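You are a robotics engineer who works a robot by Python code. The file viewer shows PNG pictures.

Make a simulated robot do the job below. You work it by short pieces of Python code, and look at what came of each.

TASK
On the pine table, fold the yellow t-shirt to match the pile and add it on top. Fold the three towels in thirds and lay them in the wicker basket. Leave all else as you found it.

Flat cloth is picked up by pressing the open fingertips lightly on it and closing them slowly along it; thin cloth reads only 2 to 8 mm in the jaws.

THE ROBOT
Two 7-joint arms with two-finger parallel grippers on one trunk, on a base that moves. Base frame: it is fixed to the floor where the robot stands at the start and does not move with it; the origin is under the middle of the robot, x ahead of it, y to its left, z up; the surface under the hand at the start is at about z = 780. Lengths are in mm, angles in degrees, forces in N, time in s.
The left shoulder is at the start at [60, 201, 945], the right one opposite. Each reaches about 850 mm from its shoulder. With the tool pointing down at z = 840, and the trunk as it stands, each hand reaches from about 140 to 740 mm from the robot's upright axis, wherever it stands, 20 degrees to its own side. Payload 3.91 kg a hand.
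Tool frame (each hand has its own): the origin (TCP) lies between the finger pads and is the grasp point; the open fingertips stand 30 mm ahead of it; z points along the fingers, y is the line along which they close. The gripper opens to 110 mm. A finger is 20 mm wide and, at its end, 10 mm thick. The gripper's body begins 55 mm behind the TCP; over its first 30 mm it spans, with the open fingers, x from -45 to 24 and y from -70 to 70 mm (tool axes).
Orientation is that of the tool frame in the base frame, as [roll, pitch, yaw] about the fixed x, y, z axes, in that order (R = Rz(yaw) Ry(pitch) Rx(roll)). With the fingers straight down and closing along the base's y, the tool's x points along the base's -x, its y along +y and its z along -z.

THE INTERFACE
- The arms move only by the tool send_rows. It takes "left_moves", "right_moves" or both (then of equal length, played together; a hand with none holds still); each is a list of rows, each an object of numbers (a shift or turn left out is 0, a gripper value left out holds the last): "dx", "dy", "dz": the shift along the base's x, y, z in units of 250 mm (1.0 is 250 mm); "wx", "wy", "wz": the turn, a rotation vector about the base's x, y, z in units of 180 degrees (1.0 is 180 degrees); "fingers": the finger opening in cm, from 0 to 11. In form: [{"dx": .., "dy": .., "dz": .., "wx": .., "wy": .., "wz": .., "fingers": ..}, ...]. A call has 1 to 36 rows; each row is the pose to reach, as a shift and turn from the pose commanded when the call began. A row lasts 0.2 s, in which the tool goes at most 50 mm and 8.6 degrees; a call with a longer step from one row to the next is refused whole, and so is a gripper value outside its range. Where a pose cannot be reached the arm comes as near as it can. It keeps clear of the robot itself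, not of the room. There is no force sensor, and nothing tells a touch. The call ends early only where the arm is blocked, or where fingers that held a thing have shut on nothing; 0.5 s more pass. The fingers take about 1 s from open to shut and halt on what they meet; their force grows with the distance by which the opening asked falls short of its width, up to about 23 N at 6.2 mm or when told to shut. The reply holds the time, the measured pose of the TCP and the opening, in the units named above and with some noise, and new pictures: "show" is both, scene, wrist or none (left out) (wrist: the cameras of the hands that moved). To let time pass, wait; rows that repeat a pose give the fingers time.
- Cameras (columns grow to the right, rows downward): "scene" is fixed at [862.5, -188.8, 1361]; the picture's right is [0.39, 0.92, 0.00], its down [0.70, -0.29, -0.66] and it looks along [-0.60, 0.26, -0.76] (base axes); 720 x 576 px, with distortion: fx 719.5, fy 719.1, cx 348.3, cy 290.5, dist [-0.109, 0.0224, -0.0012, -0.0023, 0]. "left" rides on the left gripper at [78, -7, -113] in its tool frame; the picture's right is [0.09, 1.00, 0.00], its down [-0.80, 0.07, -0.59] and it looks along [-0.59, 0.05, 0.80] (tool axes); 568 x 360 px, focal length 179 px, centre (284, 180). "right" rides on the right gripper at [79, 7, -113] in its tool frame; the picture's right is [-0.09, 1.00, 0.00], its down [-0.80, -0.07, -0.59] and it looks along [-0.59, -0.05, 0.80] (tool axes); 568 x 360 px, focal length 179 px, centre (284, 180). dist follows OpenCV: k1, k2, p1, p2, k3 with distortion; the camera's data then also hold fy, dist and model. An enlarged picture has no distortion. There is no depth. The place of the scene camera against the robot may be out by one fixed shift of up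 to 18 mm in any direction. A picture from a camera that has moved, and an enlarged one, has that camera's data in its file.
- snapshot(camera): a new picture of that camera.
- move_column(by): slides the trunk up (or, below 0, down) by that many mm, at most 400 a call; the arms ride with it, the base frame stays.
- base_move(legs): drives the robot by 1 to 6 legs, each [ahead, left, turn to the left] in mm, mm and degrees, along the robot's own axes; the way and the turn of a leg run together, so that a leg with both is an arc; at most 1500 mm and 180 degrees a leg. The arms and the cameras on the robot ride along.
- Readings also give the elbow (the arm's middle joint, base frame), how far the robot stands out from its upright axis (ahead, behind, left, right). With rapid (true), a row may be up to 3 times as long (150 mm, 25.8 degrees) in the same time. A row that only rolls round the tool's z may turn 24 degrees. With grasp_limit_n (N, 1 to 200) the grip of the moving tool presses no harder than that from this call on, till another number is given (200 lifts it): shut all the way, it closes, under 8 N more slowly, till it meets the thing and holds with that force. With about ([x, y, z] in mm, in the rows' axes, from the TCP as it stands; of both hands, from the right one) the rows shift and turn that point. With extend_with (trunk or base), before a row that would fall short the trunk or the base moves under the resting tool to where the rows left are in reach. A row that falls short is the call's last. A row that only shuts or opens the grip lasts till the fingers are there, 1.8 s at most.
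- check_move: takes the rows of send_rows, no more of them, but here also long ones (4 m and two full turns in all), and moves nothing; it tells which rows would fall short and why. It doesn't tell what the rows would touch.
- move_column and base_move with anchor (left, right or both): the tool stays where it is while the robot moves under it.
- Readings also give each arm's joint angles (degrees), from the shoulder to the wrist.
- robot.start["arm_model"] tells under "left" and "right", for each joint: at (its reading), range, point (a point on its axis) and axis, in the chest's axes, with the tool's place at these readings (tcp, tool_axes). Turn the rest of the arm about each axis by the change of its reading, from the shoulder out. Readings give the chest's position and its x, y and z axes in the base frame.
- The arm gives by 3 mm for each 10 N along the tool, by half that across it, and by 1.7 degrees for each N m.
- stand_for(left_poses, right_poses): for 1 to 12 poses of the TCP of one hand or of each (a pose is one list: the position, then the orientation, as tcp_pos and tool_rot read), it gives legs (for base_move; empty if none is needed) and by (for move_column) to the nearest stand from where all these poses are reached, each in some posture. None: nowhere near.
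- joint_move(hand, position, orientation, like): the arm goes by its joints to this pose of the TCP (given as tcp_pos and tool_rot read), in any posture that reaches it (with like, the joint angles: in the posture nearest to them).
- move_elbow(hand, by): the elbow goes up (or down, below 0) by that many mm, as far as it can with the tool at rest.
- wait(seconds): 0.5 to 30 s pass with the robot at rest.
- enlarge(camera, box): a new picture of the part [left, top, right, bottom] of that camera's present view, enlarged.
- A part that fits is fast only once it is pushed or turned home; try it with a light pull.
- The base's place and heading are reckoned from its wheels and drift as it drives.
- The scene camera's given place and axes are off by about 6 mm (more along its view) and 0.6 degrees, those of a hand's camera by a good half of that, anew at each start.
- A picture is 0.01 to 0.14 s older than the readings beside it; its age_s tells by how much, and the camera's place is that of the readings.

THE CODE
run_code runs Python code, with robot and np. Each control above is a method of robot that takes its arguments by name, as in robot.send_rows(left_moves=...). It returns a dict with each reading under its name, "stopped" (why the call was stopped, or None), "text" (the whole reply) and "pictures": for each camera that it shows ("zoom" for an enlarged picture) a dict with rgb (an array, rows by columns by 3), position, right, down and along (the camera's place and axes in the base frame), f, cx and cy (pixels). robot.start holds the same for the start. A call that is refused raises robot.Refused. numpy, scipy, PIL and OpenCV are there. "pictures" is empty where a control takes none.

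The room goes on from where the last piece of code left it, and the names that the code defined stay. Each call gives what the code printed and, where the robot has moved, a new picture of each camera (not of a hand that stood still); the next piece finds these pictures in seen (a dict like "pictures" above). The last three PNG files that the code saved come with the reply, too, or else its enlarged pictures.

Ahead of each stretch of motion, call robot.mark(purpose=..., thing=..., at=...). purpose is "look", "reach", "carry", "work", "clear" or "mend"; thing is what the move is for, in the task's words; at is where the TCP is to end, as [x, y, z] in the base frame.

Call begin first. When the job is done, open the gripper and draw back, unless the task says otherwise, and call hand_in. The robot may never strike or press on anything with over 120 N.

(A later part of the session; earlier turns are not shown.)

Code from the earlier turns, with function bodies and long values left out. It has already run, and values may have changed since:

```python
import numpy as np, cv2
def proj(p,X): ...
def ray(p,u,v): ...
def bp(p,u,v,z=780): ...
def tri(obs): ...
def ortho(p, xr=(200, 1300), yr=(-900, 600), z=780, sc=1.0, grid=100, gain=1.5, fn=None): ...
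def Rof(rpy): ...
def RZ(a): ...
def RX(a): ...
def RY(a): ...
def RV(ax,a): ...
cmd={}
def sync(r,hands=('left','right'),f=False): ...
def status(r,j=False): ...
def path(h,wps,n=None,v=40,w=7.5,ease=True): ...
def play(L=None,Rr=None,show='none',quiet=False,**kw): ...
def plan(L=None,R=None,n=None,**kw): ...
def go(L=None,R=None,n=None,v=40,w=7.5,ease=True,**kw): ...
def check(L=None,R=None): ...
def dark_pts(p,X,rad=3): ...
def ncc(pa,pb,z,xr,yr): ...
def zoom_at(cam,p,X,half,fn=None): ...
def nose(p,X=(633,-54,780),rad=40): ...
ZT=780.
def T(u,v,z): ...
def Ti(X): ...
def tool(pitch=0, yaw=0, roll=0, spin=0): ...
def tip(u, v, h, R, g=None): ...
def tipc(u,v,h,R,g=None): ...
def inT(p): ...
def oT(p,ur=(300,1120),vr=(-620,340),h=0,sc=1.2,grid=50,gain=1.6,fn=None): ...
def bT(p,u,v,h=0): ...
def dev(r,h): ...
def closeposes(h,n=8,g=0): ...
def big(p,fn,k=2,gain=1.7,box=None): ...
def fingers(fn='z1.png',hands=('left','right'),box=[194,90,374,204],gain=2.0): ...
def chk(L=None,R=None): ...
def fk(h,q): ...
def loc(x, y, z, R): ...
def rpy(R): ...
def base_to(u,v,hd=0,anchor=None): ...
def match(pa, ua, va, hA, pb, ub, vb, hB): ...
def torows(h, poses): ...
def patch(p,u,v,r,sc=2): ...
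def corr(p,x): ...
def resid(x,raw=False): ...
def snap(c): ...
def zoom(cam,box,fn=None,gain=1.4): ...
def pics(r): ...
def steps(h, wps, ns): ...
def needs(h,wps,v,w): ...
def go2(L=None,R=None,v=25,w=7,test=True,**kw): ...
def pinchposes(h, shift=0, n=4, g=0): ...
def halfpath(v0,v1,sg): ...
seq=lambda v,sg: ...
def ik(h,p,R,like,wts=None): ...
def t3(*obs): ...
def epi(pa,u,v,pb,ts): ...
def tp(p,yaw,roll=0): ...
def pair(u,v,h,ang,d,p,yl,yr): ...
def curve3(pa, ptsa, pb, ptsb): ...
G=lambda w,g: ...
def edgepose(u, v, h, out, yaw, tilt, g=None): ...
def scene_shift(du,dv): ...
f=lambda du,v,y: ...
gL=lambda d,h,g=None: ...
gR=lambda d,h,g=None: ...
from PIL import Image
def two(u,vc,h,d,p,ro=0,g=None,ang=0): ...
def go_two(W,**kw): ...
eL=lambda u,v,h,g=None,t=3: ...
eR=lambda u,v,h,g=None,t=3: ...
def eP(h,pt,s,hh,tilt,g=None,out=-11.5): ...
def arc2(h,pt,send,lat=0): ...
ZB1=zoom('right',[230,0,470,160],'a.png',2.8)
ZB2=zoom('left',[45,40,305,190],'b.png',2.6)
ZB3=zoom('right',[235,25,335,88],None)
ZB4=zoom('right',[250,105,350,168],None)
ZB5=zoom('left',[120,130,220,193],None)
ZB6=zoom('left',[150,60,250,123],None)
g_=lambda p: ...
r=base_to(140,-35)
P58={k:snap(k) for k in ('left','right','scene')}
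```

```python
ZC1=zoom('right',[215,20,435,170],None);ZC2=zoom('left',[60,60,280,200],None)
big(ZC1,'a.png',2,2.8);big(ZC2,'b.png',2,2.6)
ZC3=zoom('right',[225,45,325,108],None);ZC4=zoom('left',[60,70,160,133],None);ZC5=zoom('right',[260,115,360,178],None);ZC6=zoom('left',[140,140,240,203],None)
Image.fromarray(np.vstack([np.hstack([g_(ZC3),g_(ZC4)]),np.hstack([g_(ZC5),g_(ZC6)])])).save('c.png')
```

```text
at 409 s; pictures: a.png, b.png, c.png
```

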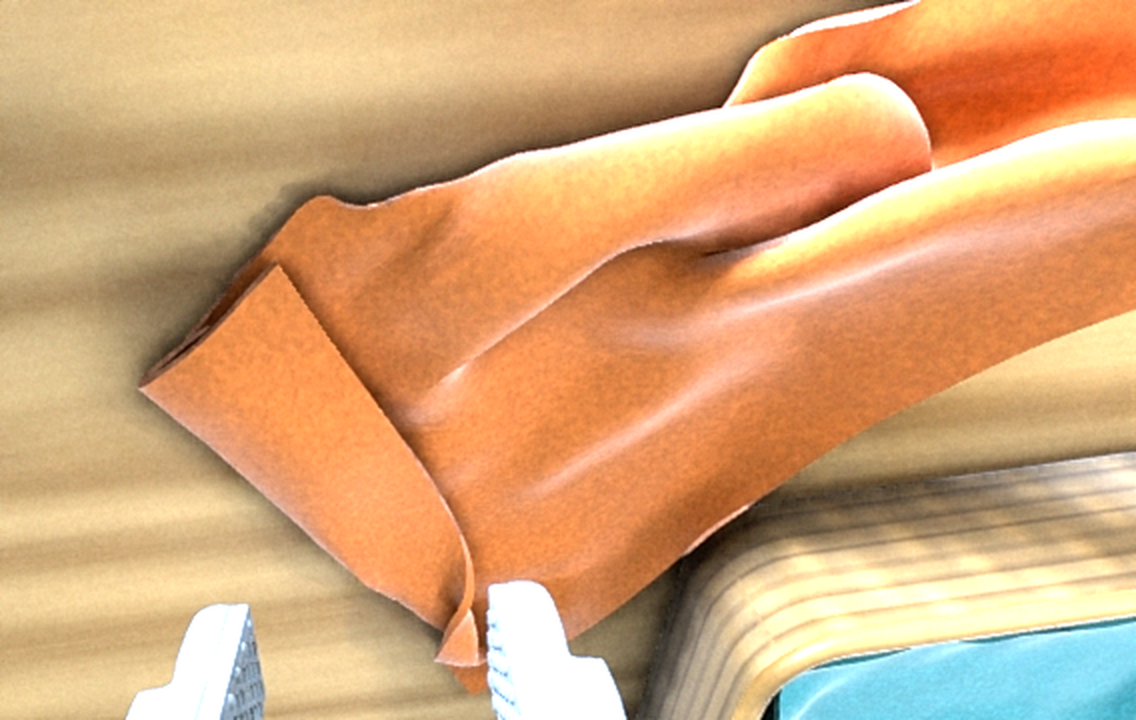

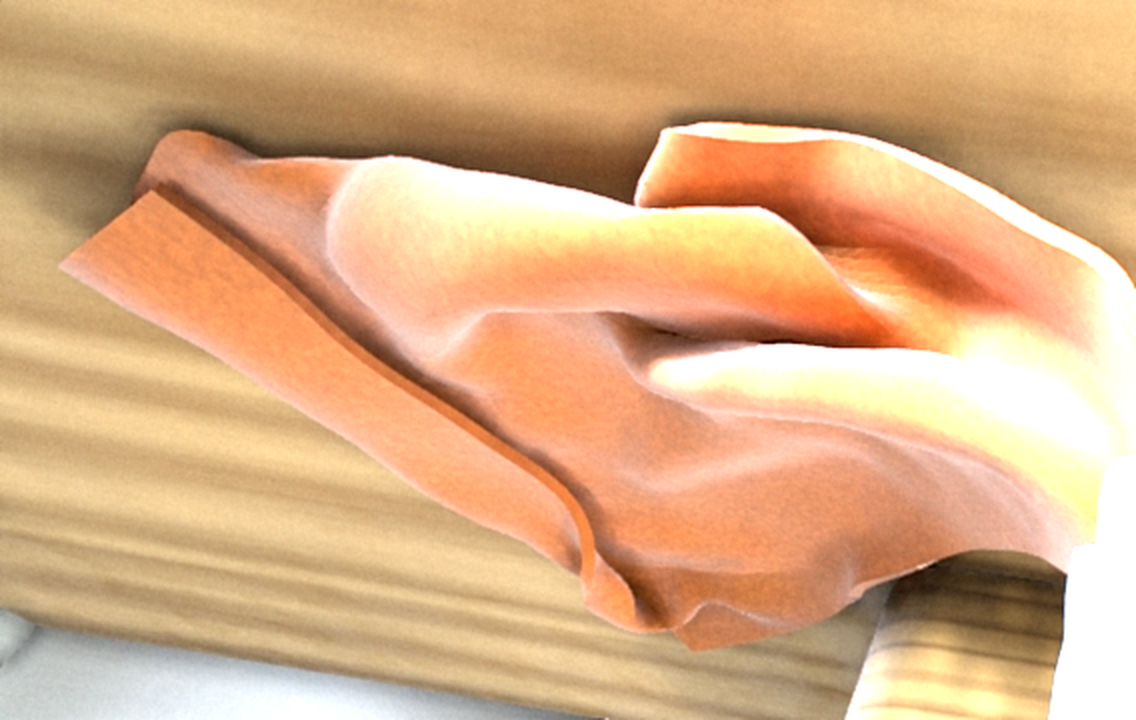

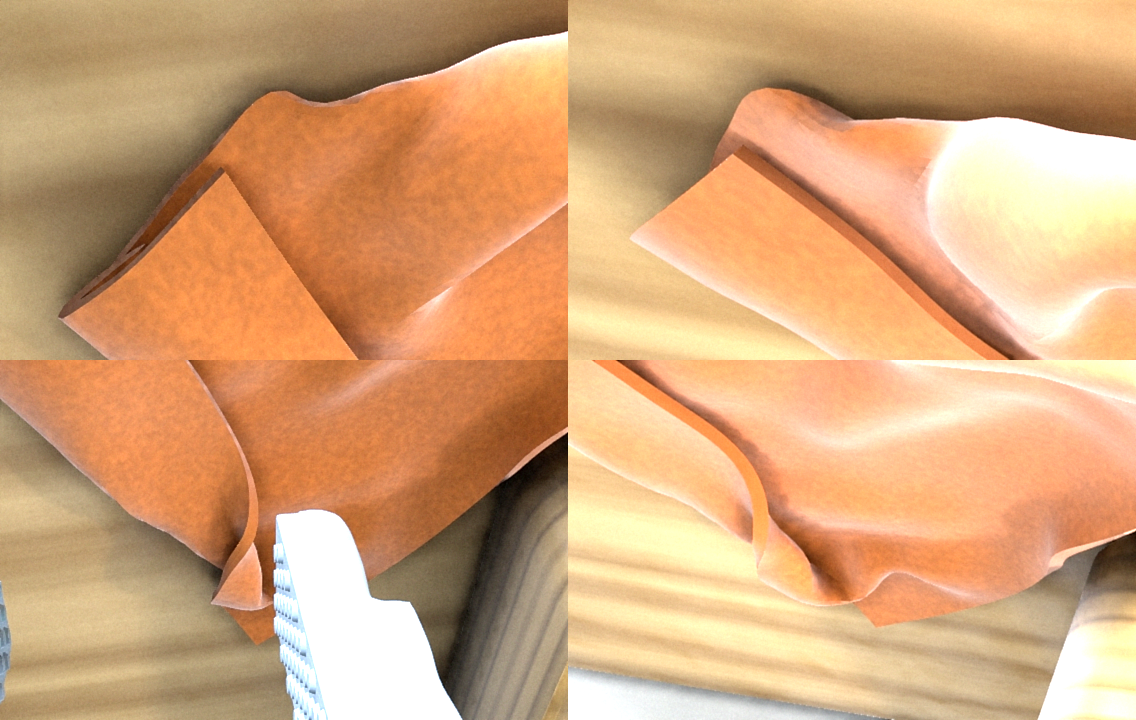

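```python
hlf=lambda P:[(x/2,y/2) for x,y in P]
E=curve3(ZC2,hlf([(155,190),(230,238),(300,295),(375,365),(460,420),(540,470),(580,520),(590,570)]),ZC1,hlf([(277,265),(340,350),(400,432),(440,490),(465,545),(470,590),(458,615),(437,658)]))
print(E.round(),np.linalg.norm(np.diff(E,axis=0),axis=1).sum())
print('curl',t3((ZC1,437/2,659/2),(ZC2,585/2,603/2)))
print('C',t3((ZC1,473/2,694/2),(ZC2,695/2,650/2)),bT(ZC1,473/2,694/2,3),bT(ZC2,695/2,650/2,3))
print('A',(Ti(cmd['left'][0]+30*cmd['left'][1].as_matrix()[:,2])-[0,0,ZT]).round())
print('B',t3((ZC1,277/2,265/2),(ZC2,155/2,190/2)),'Bfold',t3((ZC1,139/2,387/2),(ZC2,60/2,265/2)),'bump',t3((ZC1,325/2,197/2),(ZC2,180/2,130/2)))
print('far edge',[bT(ZC1,x/2,y/2,10)[:2] for x,y in ((570,640),(690,550),(750,508))],[bT(ZC2,x/2,y/2,5)[:2] for x,y in ((790,632),(840,612),(675,630))])
b=oT(ZC2,(600,1000),(-350,100),8,2,50,2.6,'b.png')
```

```text
[[ 713. -245.   10.]
 [ 727. -237.    8.]
 [ 742. -228.   10.]
 [ 761. -216.   15.]
 [ 784. -205.   13.]
 [ 809. -193.    9.]
 [ 829. -186.   14.]
 [ 848. -186.   23.]] 152.846315106099
curl (array([ 880.4, -201.3,   23.8]), [3.1, 3.1])
C (array([ 929.6, -179.6,   10.5]), [0.3, 0.3]) [ 939.2 -177.7  783. ] [ 944.8 -187.8  783. ]
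A [675.  20.  89.]
B (array([ 712.8, -244.5,    9.9]), [0.1, 0.1]) Bfold (array([ 743.4, -295.8,   12. ]), [0.0, 0.0]) bump (array([ 697.3, -227.7,    6. ]), [0.7, 0.7])
far edge [array([ 901. , -132.3]), array([854.4, -83.9]), array([835.6, -62.3])] [array([ 907.2, -132.3]), array([ 882.3, -105.1]), array([ 923.2, -188.7])]
at 409 s; pictures: b.png
```

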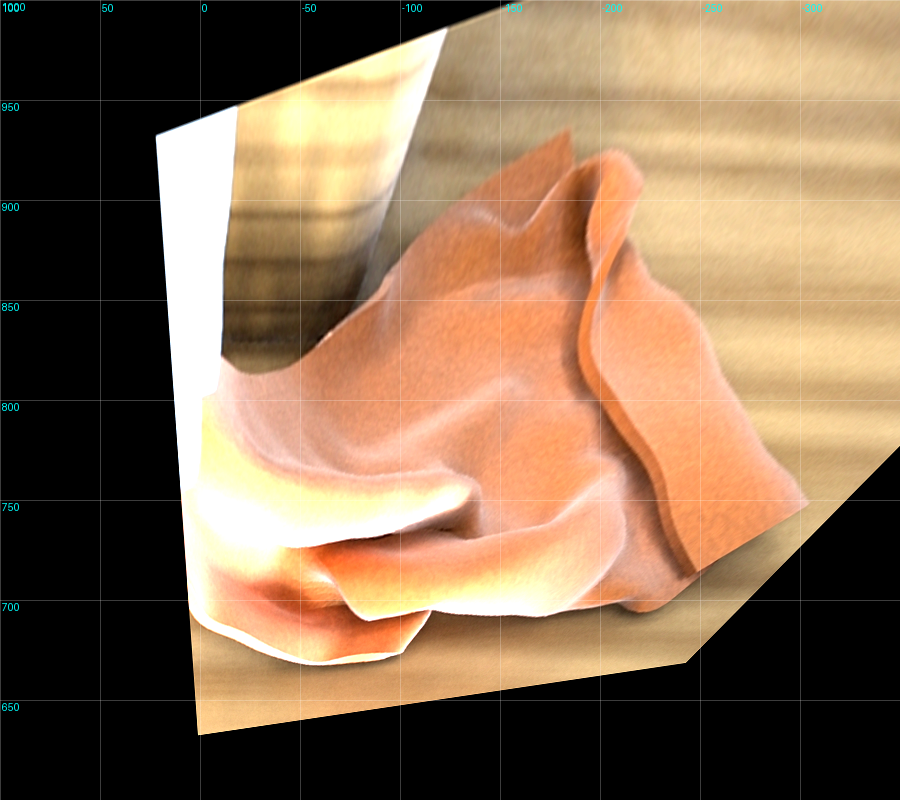

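```python
robot.mark(purpose="carry",thing="orange towel",at=list(map(float,T(465,85,ZT+80))))
r=go2([tipc(560,55,85,tool(12,10,-5)),tipc(465,85,55,tool(0,15,-3))],
      [tipc(680,-215,155,tool(12,22,4),36),tipc(650,-180,120,tool(4,45,0),32)],v=20,show='both');status(r,True);P59=pics(r)
a=oT(P59['scene'],(420,850),(-300,150),8,2,50,2.2,'a.png');b=oT(P59['right'],(420,850),(-300,150),8,2,50,2.4,'b.png')
```

```text
t 411.3 stopped None
left [456.0, 19.9, 864.8] [-176.9, -0.2, -160.5] gap 2.8 | cmd [456.6  19.9 865. ] 0.0 
right [660.4, -233.6, 930.0] [179.9, 4.0, -130.5] gap 32.2 | cmd [ 660.5 -233.2  929.9] 32.0 
t 411.3 stopped None
left [456.0, 19.9, 864.8] [-176.9, -0.2, -160.5] gap 2.8 | cmd [456.6  19.9 865. ] 0.0 ('J', [-28.3, 51.6, -21.1, 129.3, -3.1, 4.6, 32.5], 'E', [421.0, 53.0, 1380.0])
right [660.4, -233.6, 930.0] [179.9, 4.0, -130.5] gap 32.2 | cmd [ 660.5 -233.2  929.9] 32.0 ('J', [14.5, 51.3, 28.4, 94.8, -54.5, 50.8, -1.1], 'E', [480.0, -436.0, 1316.0])
at 412 s; pictures: scene, right, left, a.png, b.png
```

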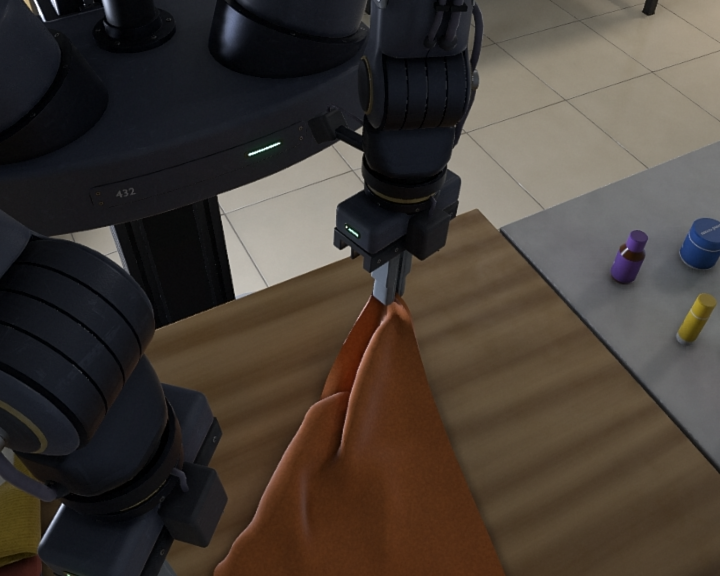

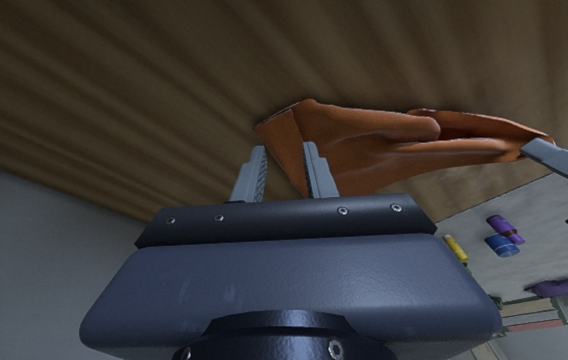

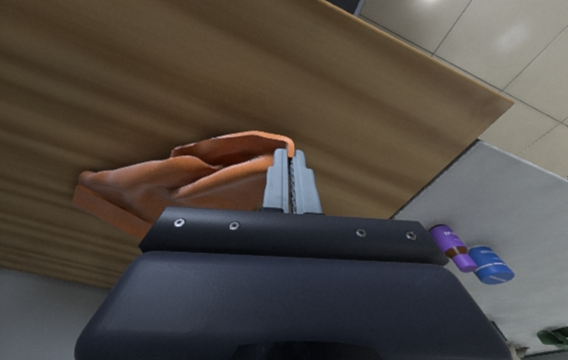

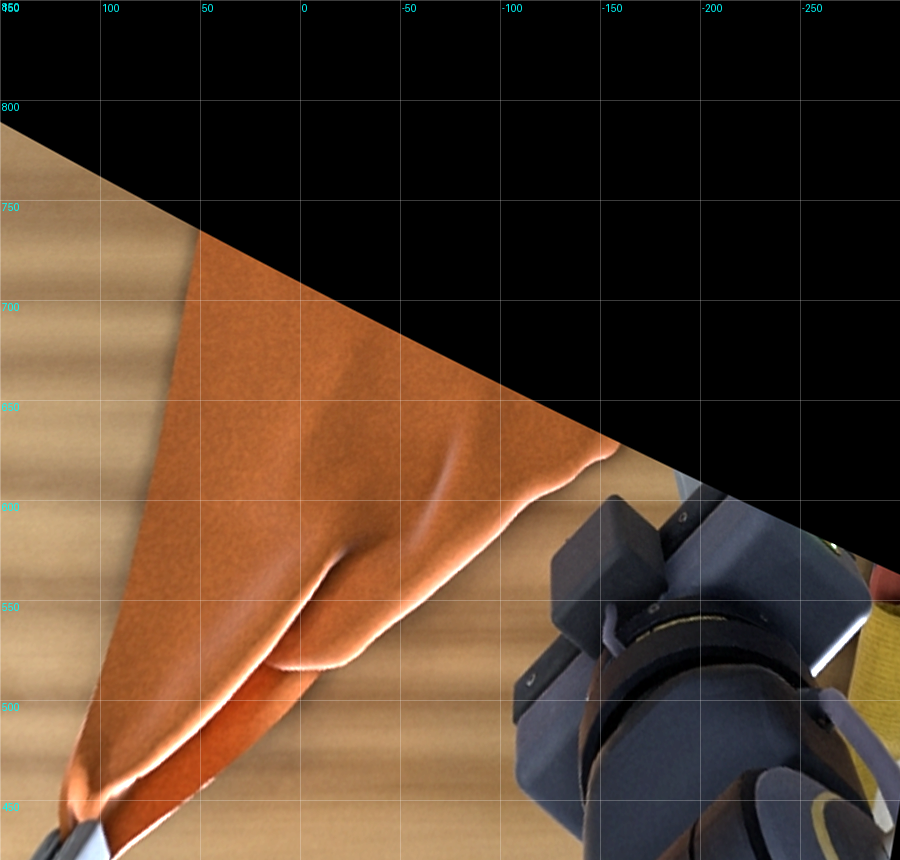

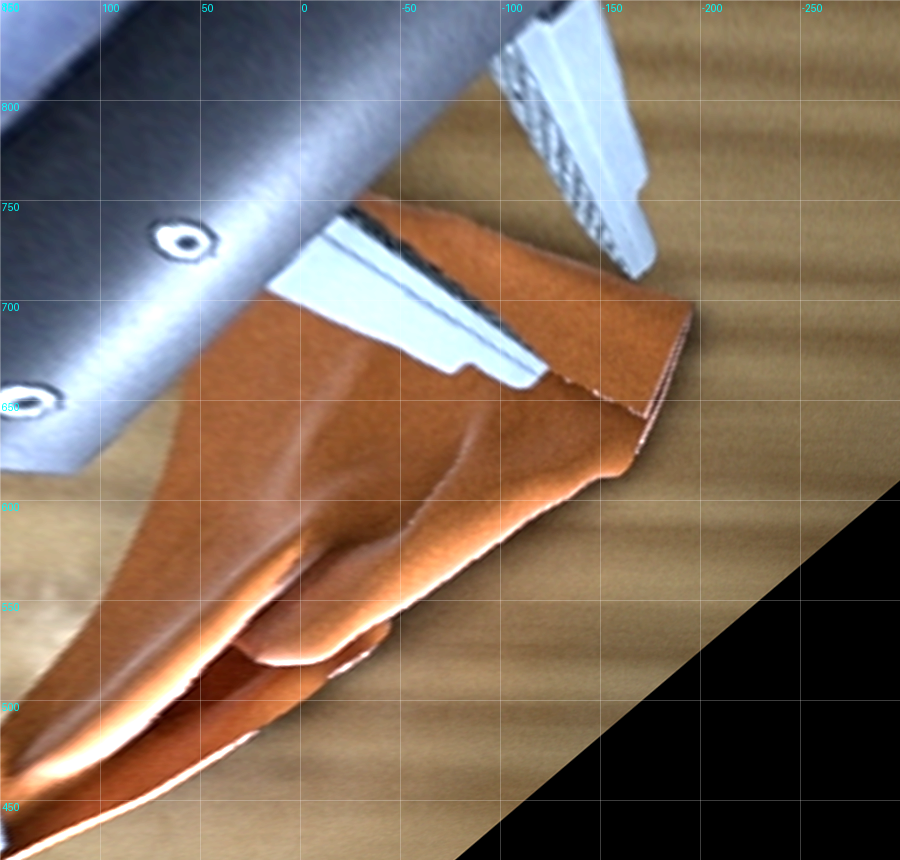

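```python
ZD1=zoom('right',[240,80,340,143],None)
robot.mark(purpose="clear",thing="orange towel",at=list(map(float,T(470,90,ZT+110))))
RA=tool(0,15,-3)
L=steps('left',[tipc(460,87,25,RA,0),tipc(458,92,25,RA,26),tipc(465,100,80,RA,40)],[2,2,3])
r=play(L,None,quiet=True)
robot.mark(purpose="reach",thing="orange towel",at=list(map(float,T(790,20,ZT+32))))
r=go2([tipc(620,80,120,tool(15,0,0),44),tipc(760,30,105,tool(26,-10,0),44)],
      [tipc(650,-170,90,tool(2,58,0),30),tipc(652,-160,55,tool(0,65,0),30)],v=26,show='wrist');status(r,True);P60=pics(r)
ZD2=zoom('right',[224,70,344,146],None);ZD3=zoom('left',[184,60,384,187],None)
Image.fromarray(np.hstack([g_(ZD1),g_(ZD2)])).save('a.png');big(ZD3,'b.png',1.5,2.6)
c=oT(P60['left'],(600,900),(-220,120),6,2.5,50,2.4,'c.png')
```

```text
t 416.5 stopped None
left [742.8, -11.9, 911.6] [-180.0, 26.0, 174.5] gap 44.0 | cmd [742.4 -12.5 912. ] 44.0 
right [662.8, -211.9, 864.5] [179.8, 0.1, -110.6] gap 32.2 | cmd [ 662.4 -211.5  865. ] 30.0 
t 416.5 stopped None
left [742.8, -11.9, 911.6] [-180.0, 26.0, 174.5] gap 44.0 | cmd [742.4 -12.5 912. ] 44.0 ('J', [-25.5, 60.9, -20.6, 86.3, -14.1, 13.9, 17.1], 'E', [456.0, 38.0, 1338.0])
right [662.8, -211.9, 864.5] [179.8, 0.1, -110.6] gap 32.2 | cmd [ 662.4 -211.5  865. ] 30.0 ('J', [11.7, 62.5, 26.1, 89.2, -60.6, 51.2, -15.8], 'E', [516.0, -409.0, 1266.0])
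at 416 s; pictures: scene, right, left, a.png, b.png, c.png
```

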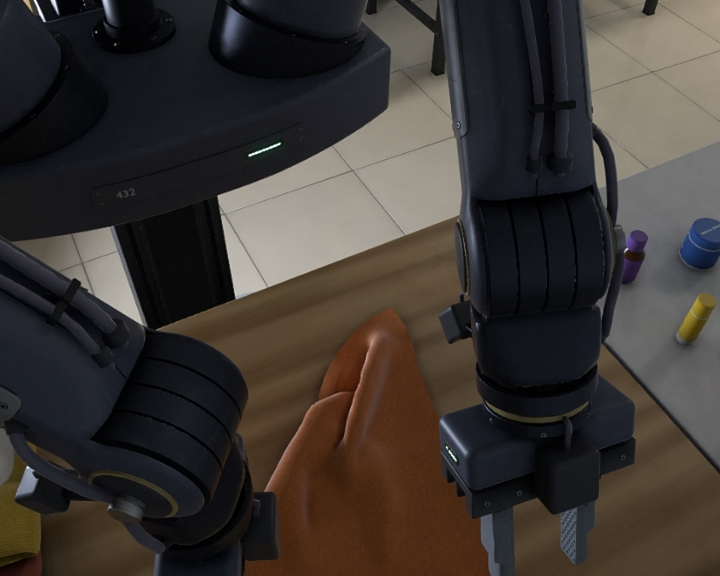

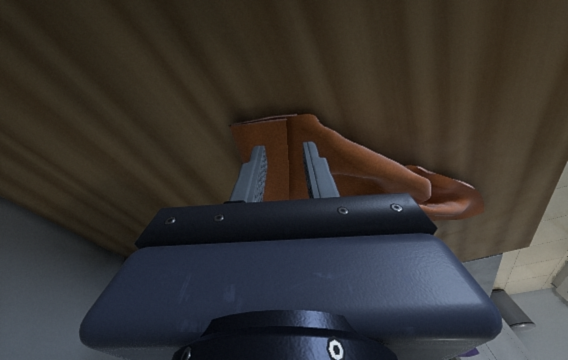

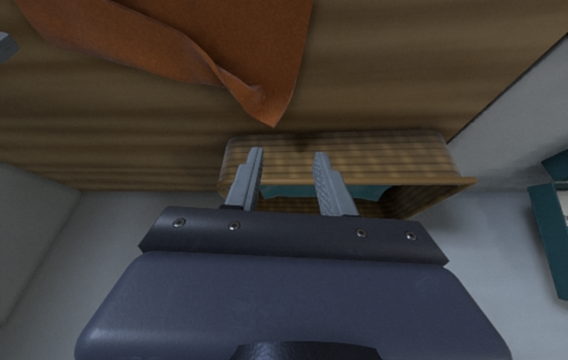

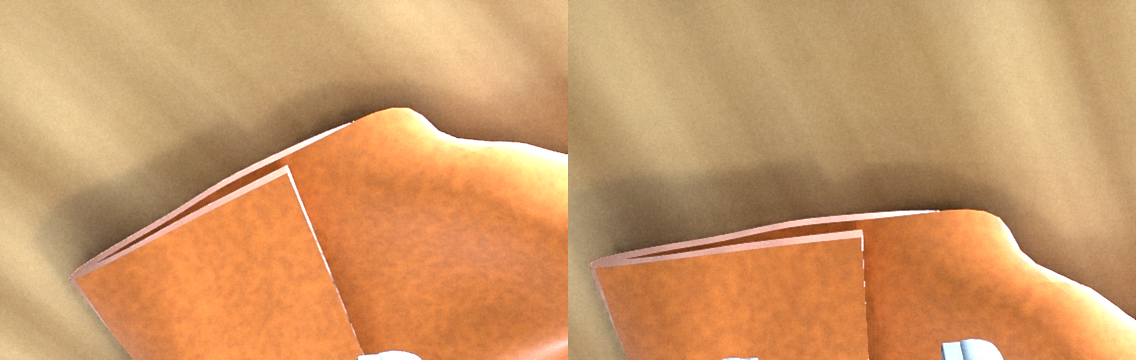

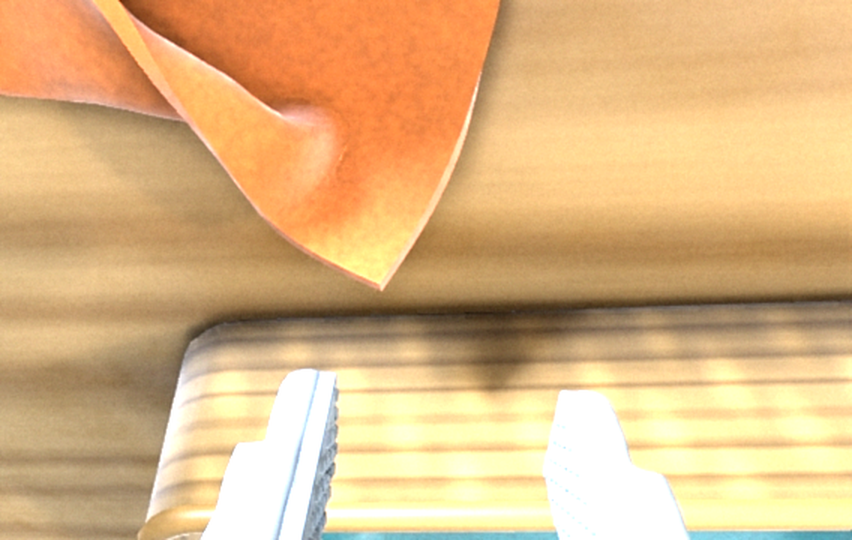

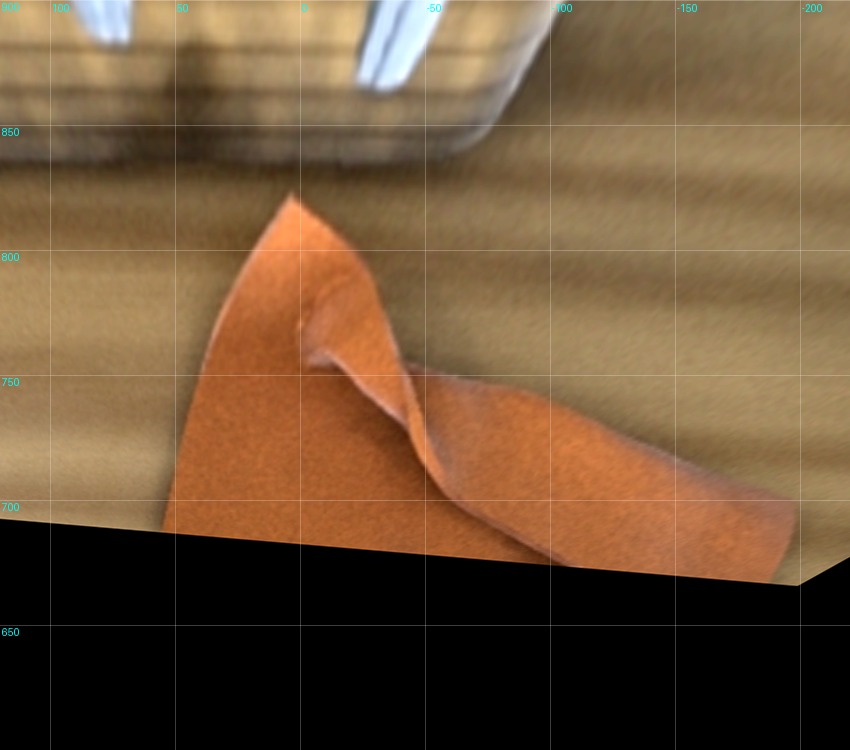

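```python
print('B',t3((ZD1,288,172),(ZD2,294,236)),bT(ZD2,294,236,8),bT(ZD2,299,355,8),'fold',t3((ZD1,70,277),(ZD2,22,265)))
r=go2([tipc(765,20,52,tool(26,-14,0),46)],[tipc(660,-159,20,tool(0,65,0),34)],v=16,show='wrist');P61=pics(r)
ZD4=zoom('left',[204,80,384,194],None);ZD5=zoom('right',[224,100,344,176],None)
big(ZD4,'a.png',1.5,2.6);big(ZD5,'b.png',1.5,2.6)
```

```text
B (array([ 638.9, -174.7,   21.3]), [0.4, 0.4]) [ 640.7 -171.3  788. ] [ 653.9 -145.3  788. ] fold (array([ 670.1, -206.4,   70.3]), [0.1, 0.1])
t 418.1 stopped None
left [748.2, -20.8, 858.6] [-179.9, 26.1, 170.3] gap 44.0 | cmd [748.2 -21.2 859. ] 46.0 
right [670.1, -209.8, 829.8] [-179.9, 0.1, -110.5] gap 34.2 | cmd [ 670.3 -209.9  830. ] 34.0
at 418 s; pictures: scene, right, left, a.png, b.png
```

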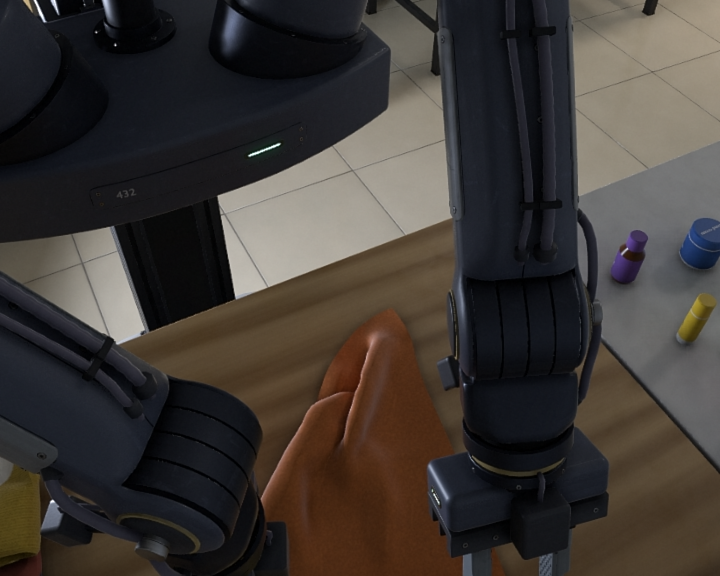

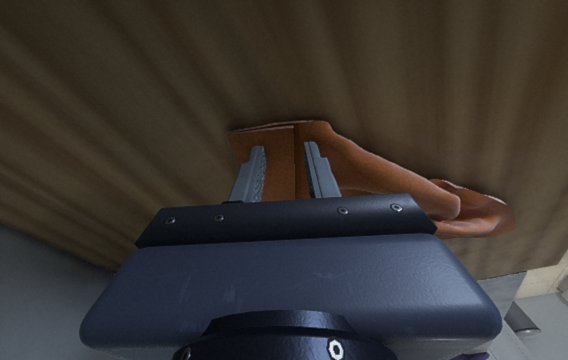

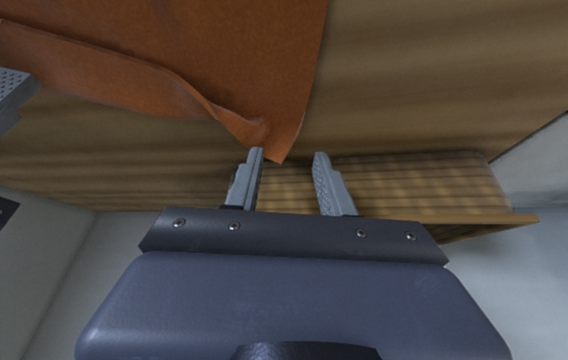

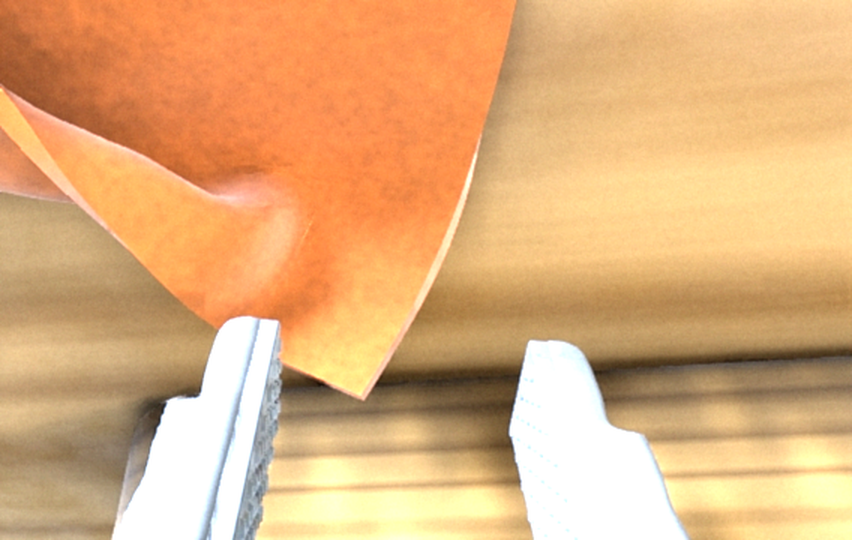

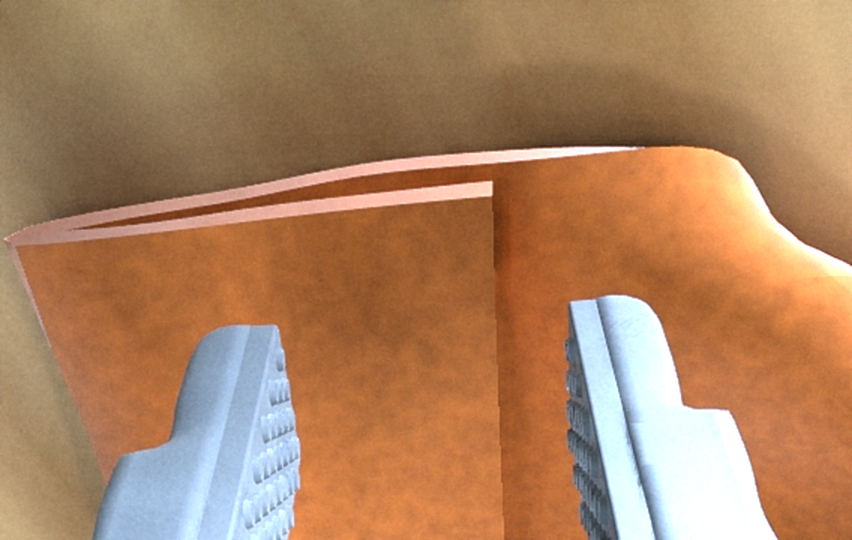

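```python
k=1.5
print('C',t3((ZD3,381/k,290/k),(ZD4,364/k,400/k)),'dimple',t3((ZD3,341/k,158/k),(ZD4,304/k,236/k)))
print('long edge',curve3(ZD4,[(400/k,340/k),(435/k,275/k),(462/k,205/k),(480/k,135/k)],ZD3,[(381/k,290/k),(420/k,230/k),(450/k,172/k),(470/k,120/k),(482/k,72/k),(500/k,0)]).round())
print('short edge',curve3(ZD4,[(300/k,372/k),(215/k,325/k),(160/k,280/k),(100/k,222/k)],ZD3,[(381/k,290/k),(320/k,260/k),(262/k,215/k),(225/k,170/k),(185/k,120/k),(150/k,75/k)]).round())
print('B',t3((ZD2,294,236),(ZD5,492/k,196/k)),t3((ZD1,288,172),(ZD5,492/k,196/k)))
print('low edge end',t3((ZD2,372,211),(ZD5,640/k,148/k)),t3((ZD1,352,122),(ZD5,640/k,148/k)))
print('fold',t3((ZD2,22,265),(ZD5,4/k,241/k)))
print('B at h',[bT(ZD5,492/k,196/k,hh) for hh in(6,10,14)],bT(ZD5,499/k,400/k,8))
```

```text
C (array([782.6,  12.9,  45.7]), [0.1, 0.1]) dimple (array([761.3,   3.2,  18.4]), [0.2, 0.2])
long edge [[775.  22.  36.]
 [769.  29.  25.]
 [764.  35.  11.]
 [759.  40.  -3.]]
short edge [[778.  -0.  41.]
 [764. -15.  38.]
 [750. -21.  37.]
 [737. -28.  34.]]
B (array([ 640. , -173.1,   14.4]), [0.3, 0.3]) (array([ 640.5, -172.7,   14.3]), [0.3, 0.3])
low edge end (array([ 622.5, -170.3,   16.8]), [0.1, 0.1]) (array([ 622.6, -169. ,   13.8]), [0.4, 0.4])
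fold (array([ 695.3, -197.5,   14. ]), [0.2, 0.2])
B at h [array([ 641.4, -170.1,  786. ]), array([ 640.9, -171.5,  790. ]), array([ 640.3, -172.9,  794. ])] [ 653.9 -144.5  788. ]
at 418 s; pictures: none, as the robot has not moved
```

```python
from scipy import ndimage as ndi
def samp(p,U,V,H):
    X=np.array([T(u,v,ZT+H) for u,v in zip(U.ravel(),V.ravel())])
    d=X-p['position'];x=d@p['right']/(d@p['along'])*p['f']+p['cx'];y=d@p['down']/(d@p['along'])*p['f']+p['cy']
    g=p['rgb'].astype(float).sum(2)
    return ndi.map_coordinates(g,[y,x],order=1,cval=np.nan).reshape(U.shape)
def sweep(pa,pb,u,v,hs,w=5,st=.33):
    a=np.arange(-w,w+.01,st);U,V=np.meshgrid(u+a,v+a);best=[]
    for H in hs:
        A=samp(pa,U,V,H);B=samp(pb,U,V,H)
        if np.isnan(A).any() or np.isnan(B).any(): best.append(-1);continue
        A=ndi.gaussian_filter(A,1)-ndi.gaussian_filter(A,6);B=ndi.gaussian_filter(B,1)-ndi.gaussian_filter(B,6)
        best.append((A*B).sum()/np.sqrt((A*A).sum()*(B*B).sum()))
    i=int(np.argmax(best));return round(float(hs[i]),1),round(float(best[i]),2)
e1=np.array([np.cos(np.radians(65)),np.sin(np.radians(65))]);e2=np.array([e1[1],-e1[0]]);Bp=np.array([640.3,-172.9])
hs=np.arange(0,24,.5)
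for s1 in (7,14,21):
    print(s1,[(s2,sweep(ZD2,ZD5,*(Bp+s1*e1+s2*e2),hs),sweep(ZD1,ZD5,*(Bp+s1*e1+s2*e2),hs)) for s2 in (-14,-7,7,16,28)])
```

```text
7 [(-14, (9.5, 0.89), (13.0, 0.69)), (-7, (10.0, 0.78), (0.0, 0.71)), (7, (10.5, 0.94), (0.0, 0.68)), (16, (11.0, 0.95), (0.0, 0.75)), (28, (10.5, 0.95), (0.0, 0.67))]
14 [(-14, (0.5, 0.76), (9.0, 0.12)), (-7, (5.0, 0.79), (6.5, 0.23)), (7, (11.5, 0.78), (14.5, 0.26)), (16, (13.5, 0.8), (10.5, 0.53)), (28, (2.0, 0.71), (10.0, 0.5))]
21 [(-14, (19.0, 0.09), (17.5, 0.16)), (-7, (6.5, 0.13), (8.0, 0.13)), (7, (12.0, 0.83), (8.5, 0.18)), (16, (10.0, 0.82), (11.5, 0.48)), (28, (10.5, 0.35), (9.5, 0.45))]
at 418 s; pictures: none, as the robot has not moved
```

```python
q0=Bp+22*e1+10.5*e2;q1=Bp+22*e1+25*e2
RC=lambda u,v,h,g=None: edgepose(u,v,h,-18,-108,-14,g)
r=go2([tipc(770,14,72,tool(18,-60,-8),44),RC(772,10,66,44),RC(772,10,19,44)],
      [edgepose(*q0,18,155,65,4,34),edgepose(*q0,16,155,65,4,34),edgepose(*q0,8.3,155,65,4,34)],v=14,w=8.2,show='wrist');print(dev(r,'left'),dev(r,'right'));status(r,True)
fingers('z1.png',box=[194,90,374,204],gain=2.4)
```

```text
t 421.8 stopped None
left [762.0, -31.0, 827.6] [166.0, 0.0, 76.4] gap 47.0 | cmd [761.9 -31.1 828.1] 44.0 
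right [667.5, -207.4, 818.5] [-175.9, -0.1, -110.6] gap 34.2 | cmd [ 667.3 -207.6  818.2] 34.0 
[ 0.1  0.1 -0.5] [0.2 0.2 0.3]
t 421.8 stopped None
left [762.0, -31.0, 827.6] [166.0, 0.0, 76.4] gap 47.0 | cmd [761.9 -31.1 828.1] 44.0 ('J', [-4.3, 75.4, 11.0, 65.6, -49.2, 37.2, -64.7], 'E', [510.0, 112.0, 1228.0])
right [667.5, -207.4, 818.5] [-175.9, -0.1, -110.6] gap 34.2 | cmd [ 667.3 -207.6  818.2] 34.0 ('J', [9.2, 67.5, 21.1, 88.5, -68.7, 44.8, -8.4], 'E', [529.0, -389.0, 1243.0])
at 422 s; pictures: scene, right, left, z1.png
```

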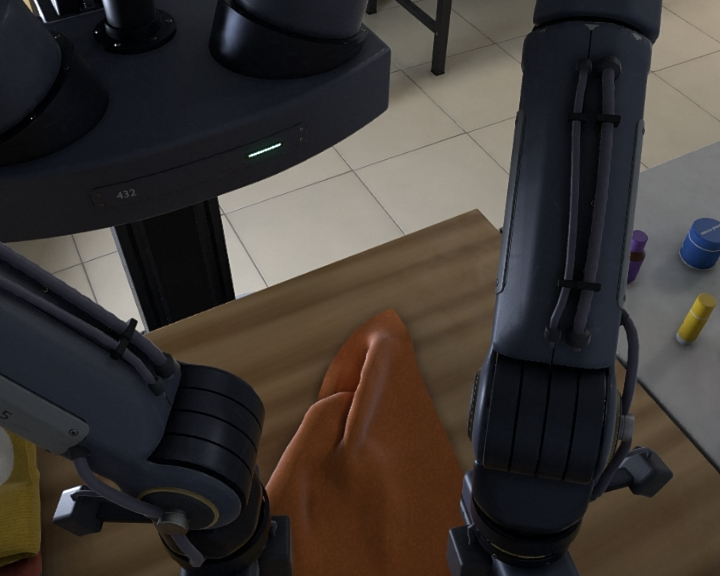

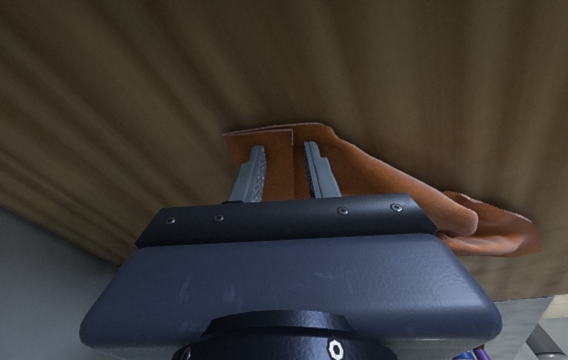

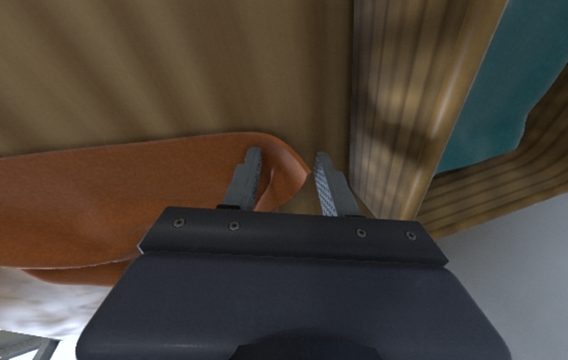

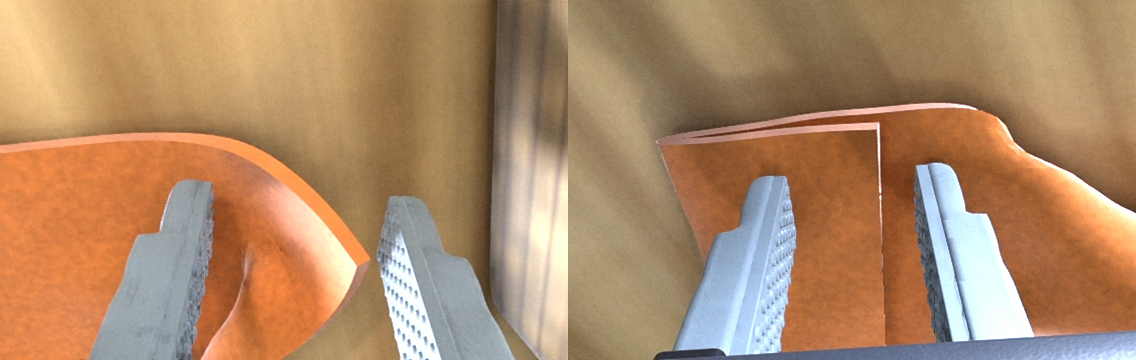

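```python
L=steps('left',[RC(769,15,20,0)],[5]);R=steps('right',[edgepose(*q0,7.3,155,65,4,34),edgepose(*q1,7.3,155,65,4,0)],[1,4])
r=play(L+[L[-1]],R+[R[-1]],show='wrist');fingers('z1.png',gain=2.4)
```

```text
t 423.4 stopped None
left [758.8, -25.9, 828.6] [166.2, 0.0, 76.4] gap 3.5 | cmd [758.5 -26.3 829.1] 0.0 
right [680.5, -212.3, 817.8] [-176.3, 0.3, -110.5] gap 7.5 | cmd [ 680.9 -212.7  817.2] 0.0
at 423 s; pictures: scene, right, left, z1.png
```

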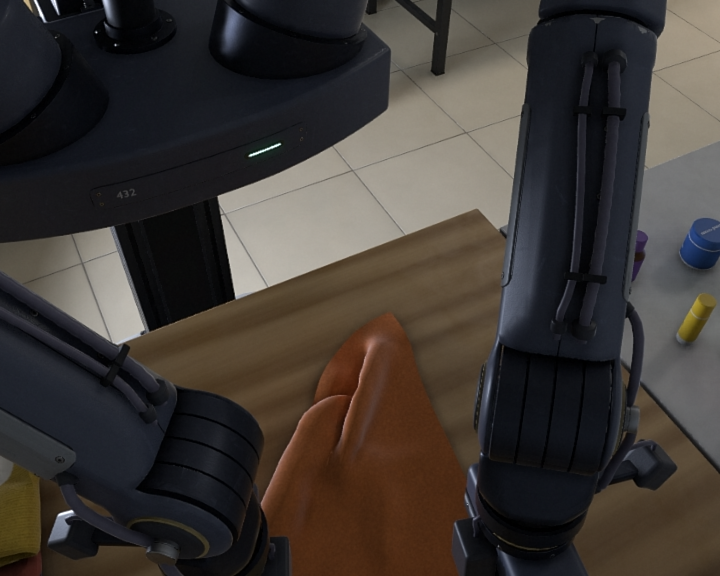

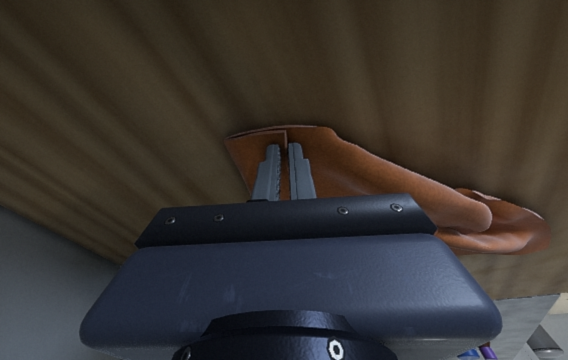

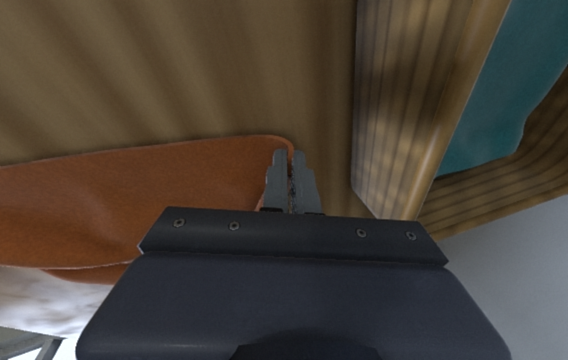

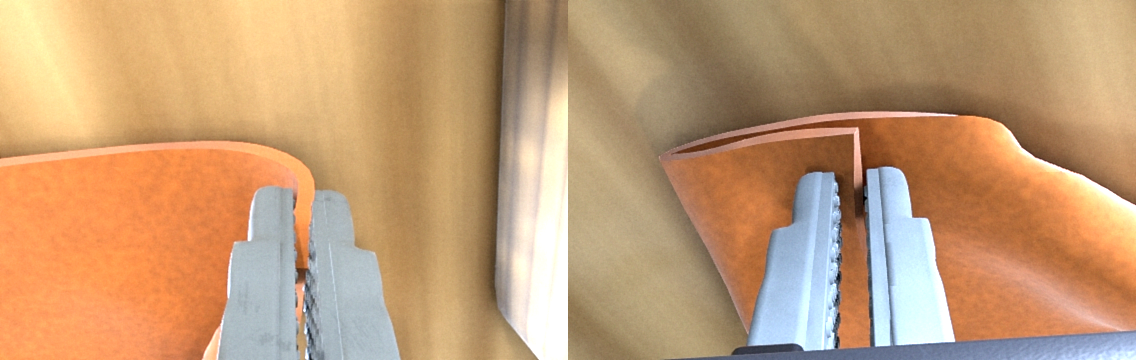

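```python
z=zoom('right',[240,115,335,175],None);big(z,'a.png',2,2.6)
r=robot.wait(seconds=0.5);print(r['right_finger_gap'],r['left_finger_gap'])
```

```text
7.5 3.5
at 424 s; pictures: scene, a.png
```

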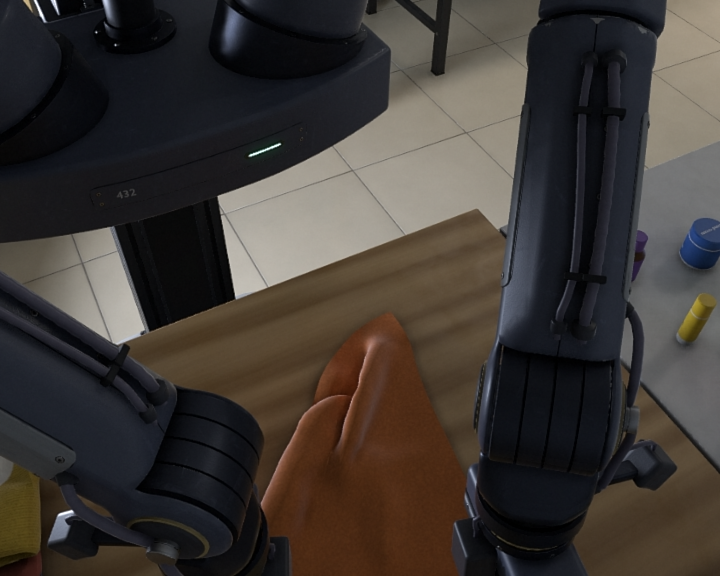

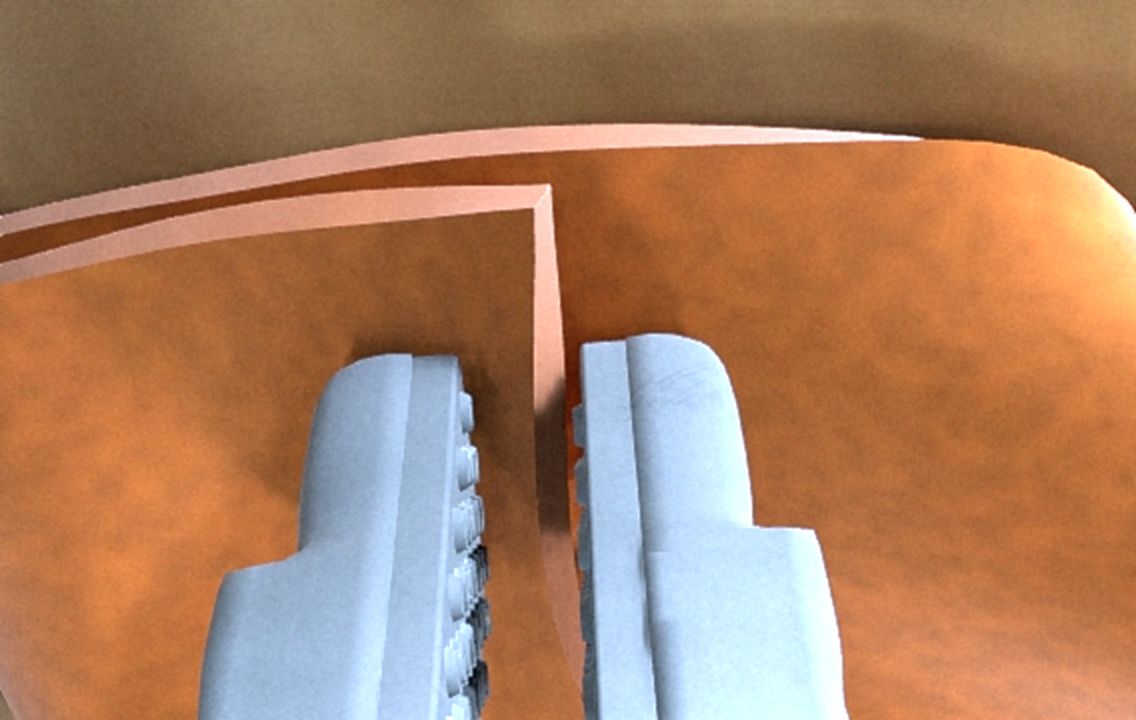

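```python
robot.mark(purpose="carry",thing="orange towel",at=list(map(float,T(700,-180,ZT+80))))
q2=q1+14*e2;q3=q1+45*e2
r=go2([RC(769,15,24),RC(765,15,45)],[edgepose(*q2,32,155,65,4),edgepose(*q3,52,155,65,0)],v=14,show='wrist');fingers('z1.png',gain=2.4)
```

```text
t 425.8 stopped None
left [754.7, -26.6, 853.8] [166.2, 0.0, 76.4] gap 3.5 | cmd [754.5 -26.6 854.1] 0.0 
right [725.5, -229.4, 862.3] [179.8, 0.1, -110.5] gap 2.8 | cmd [ 724.9 -229.3  862. ] 0.0
at 426 s; pictures: scene, right, left, z1.png
```

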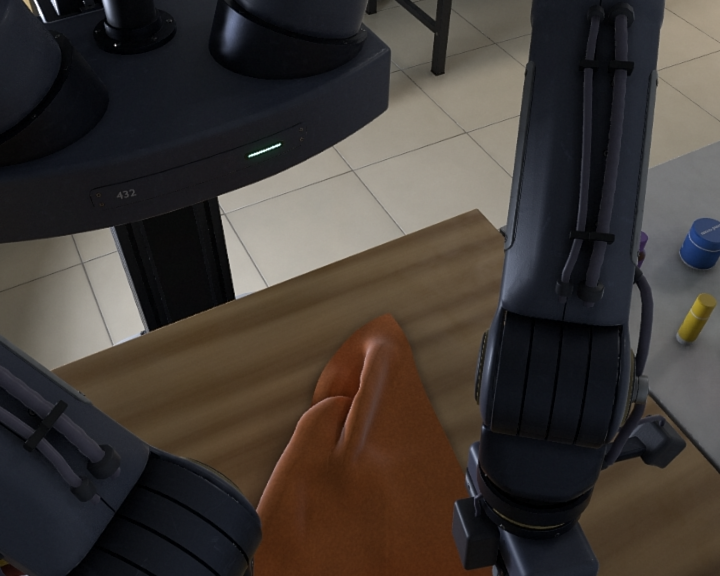

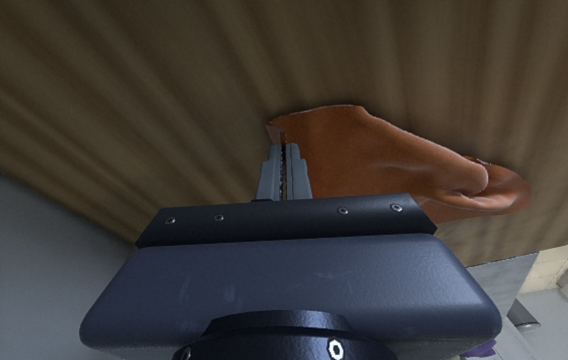

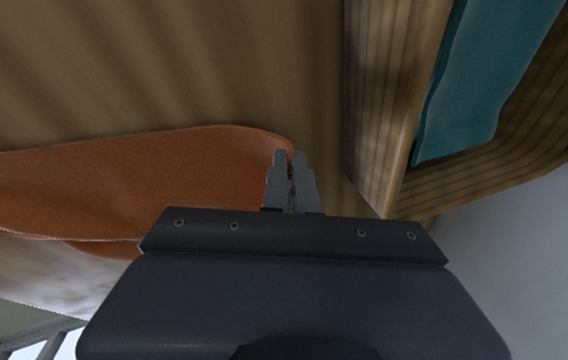

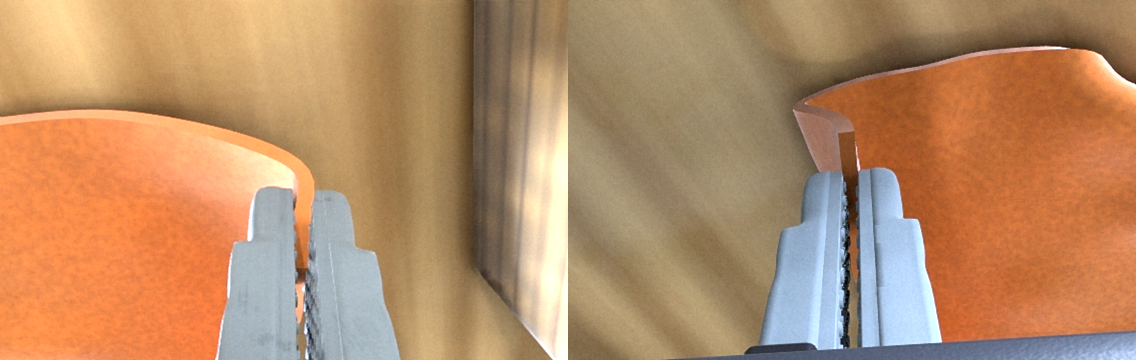

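```python
z=zoom('right',[240,105,335,165],None);big(z,'a.png',2,2.6)
zs=zoom('right',[194,90,374,204])
for hh in (45,50,55,60,65): print(hh,((bT(zs,280,133,hh)[:2]-q3)@e1).round(1))
print('tip near corner',((bT(zs,272,172,52)[:2]-q3)@e1).round(1))
z0=ZD5;print('B now vs jaws earlier', 22)
```

```text
45 -17.1
50 -19.0
55 -21.0
60 -23.0
65 -25.0
tip near corner -8.8
B now vs jaws earlier 22
at 426 s; pictures: a.png
```

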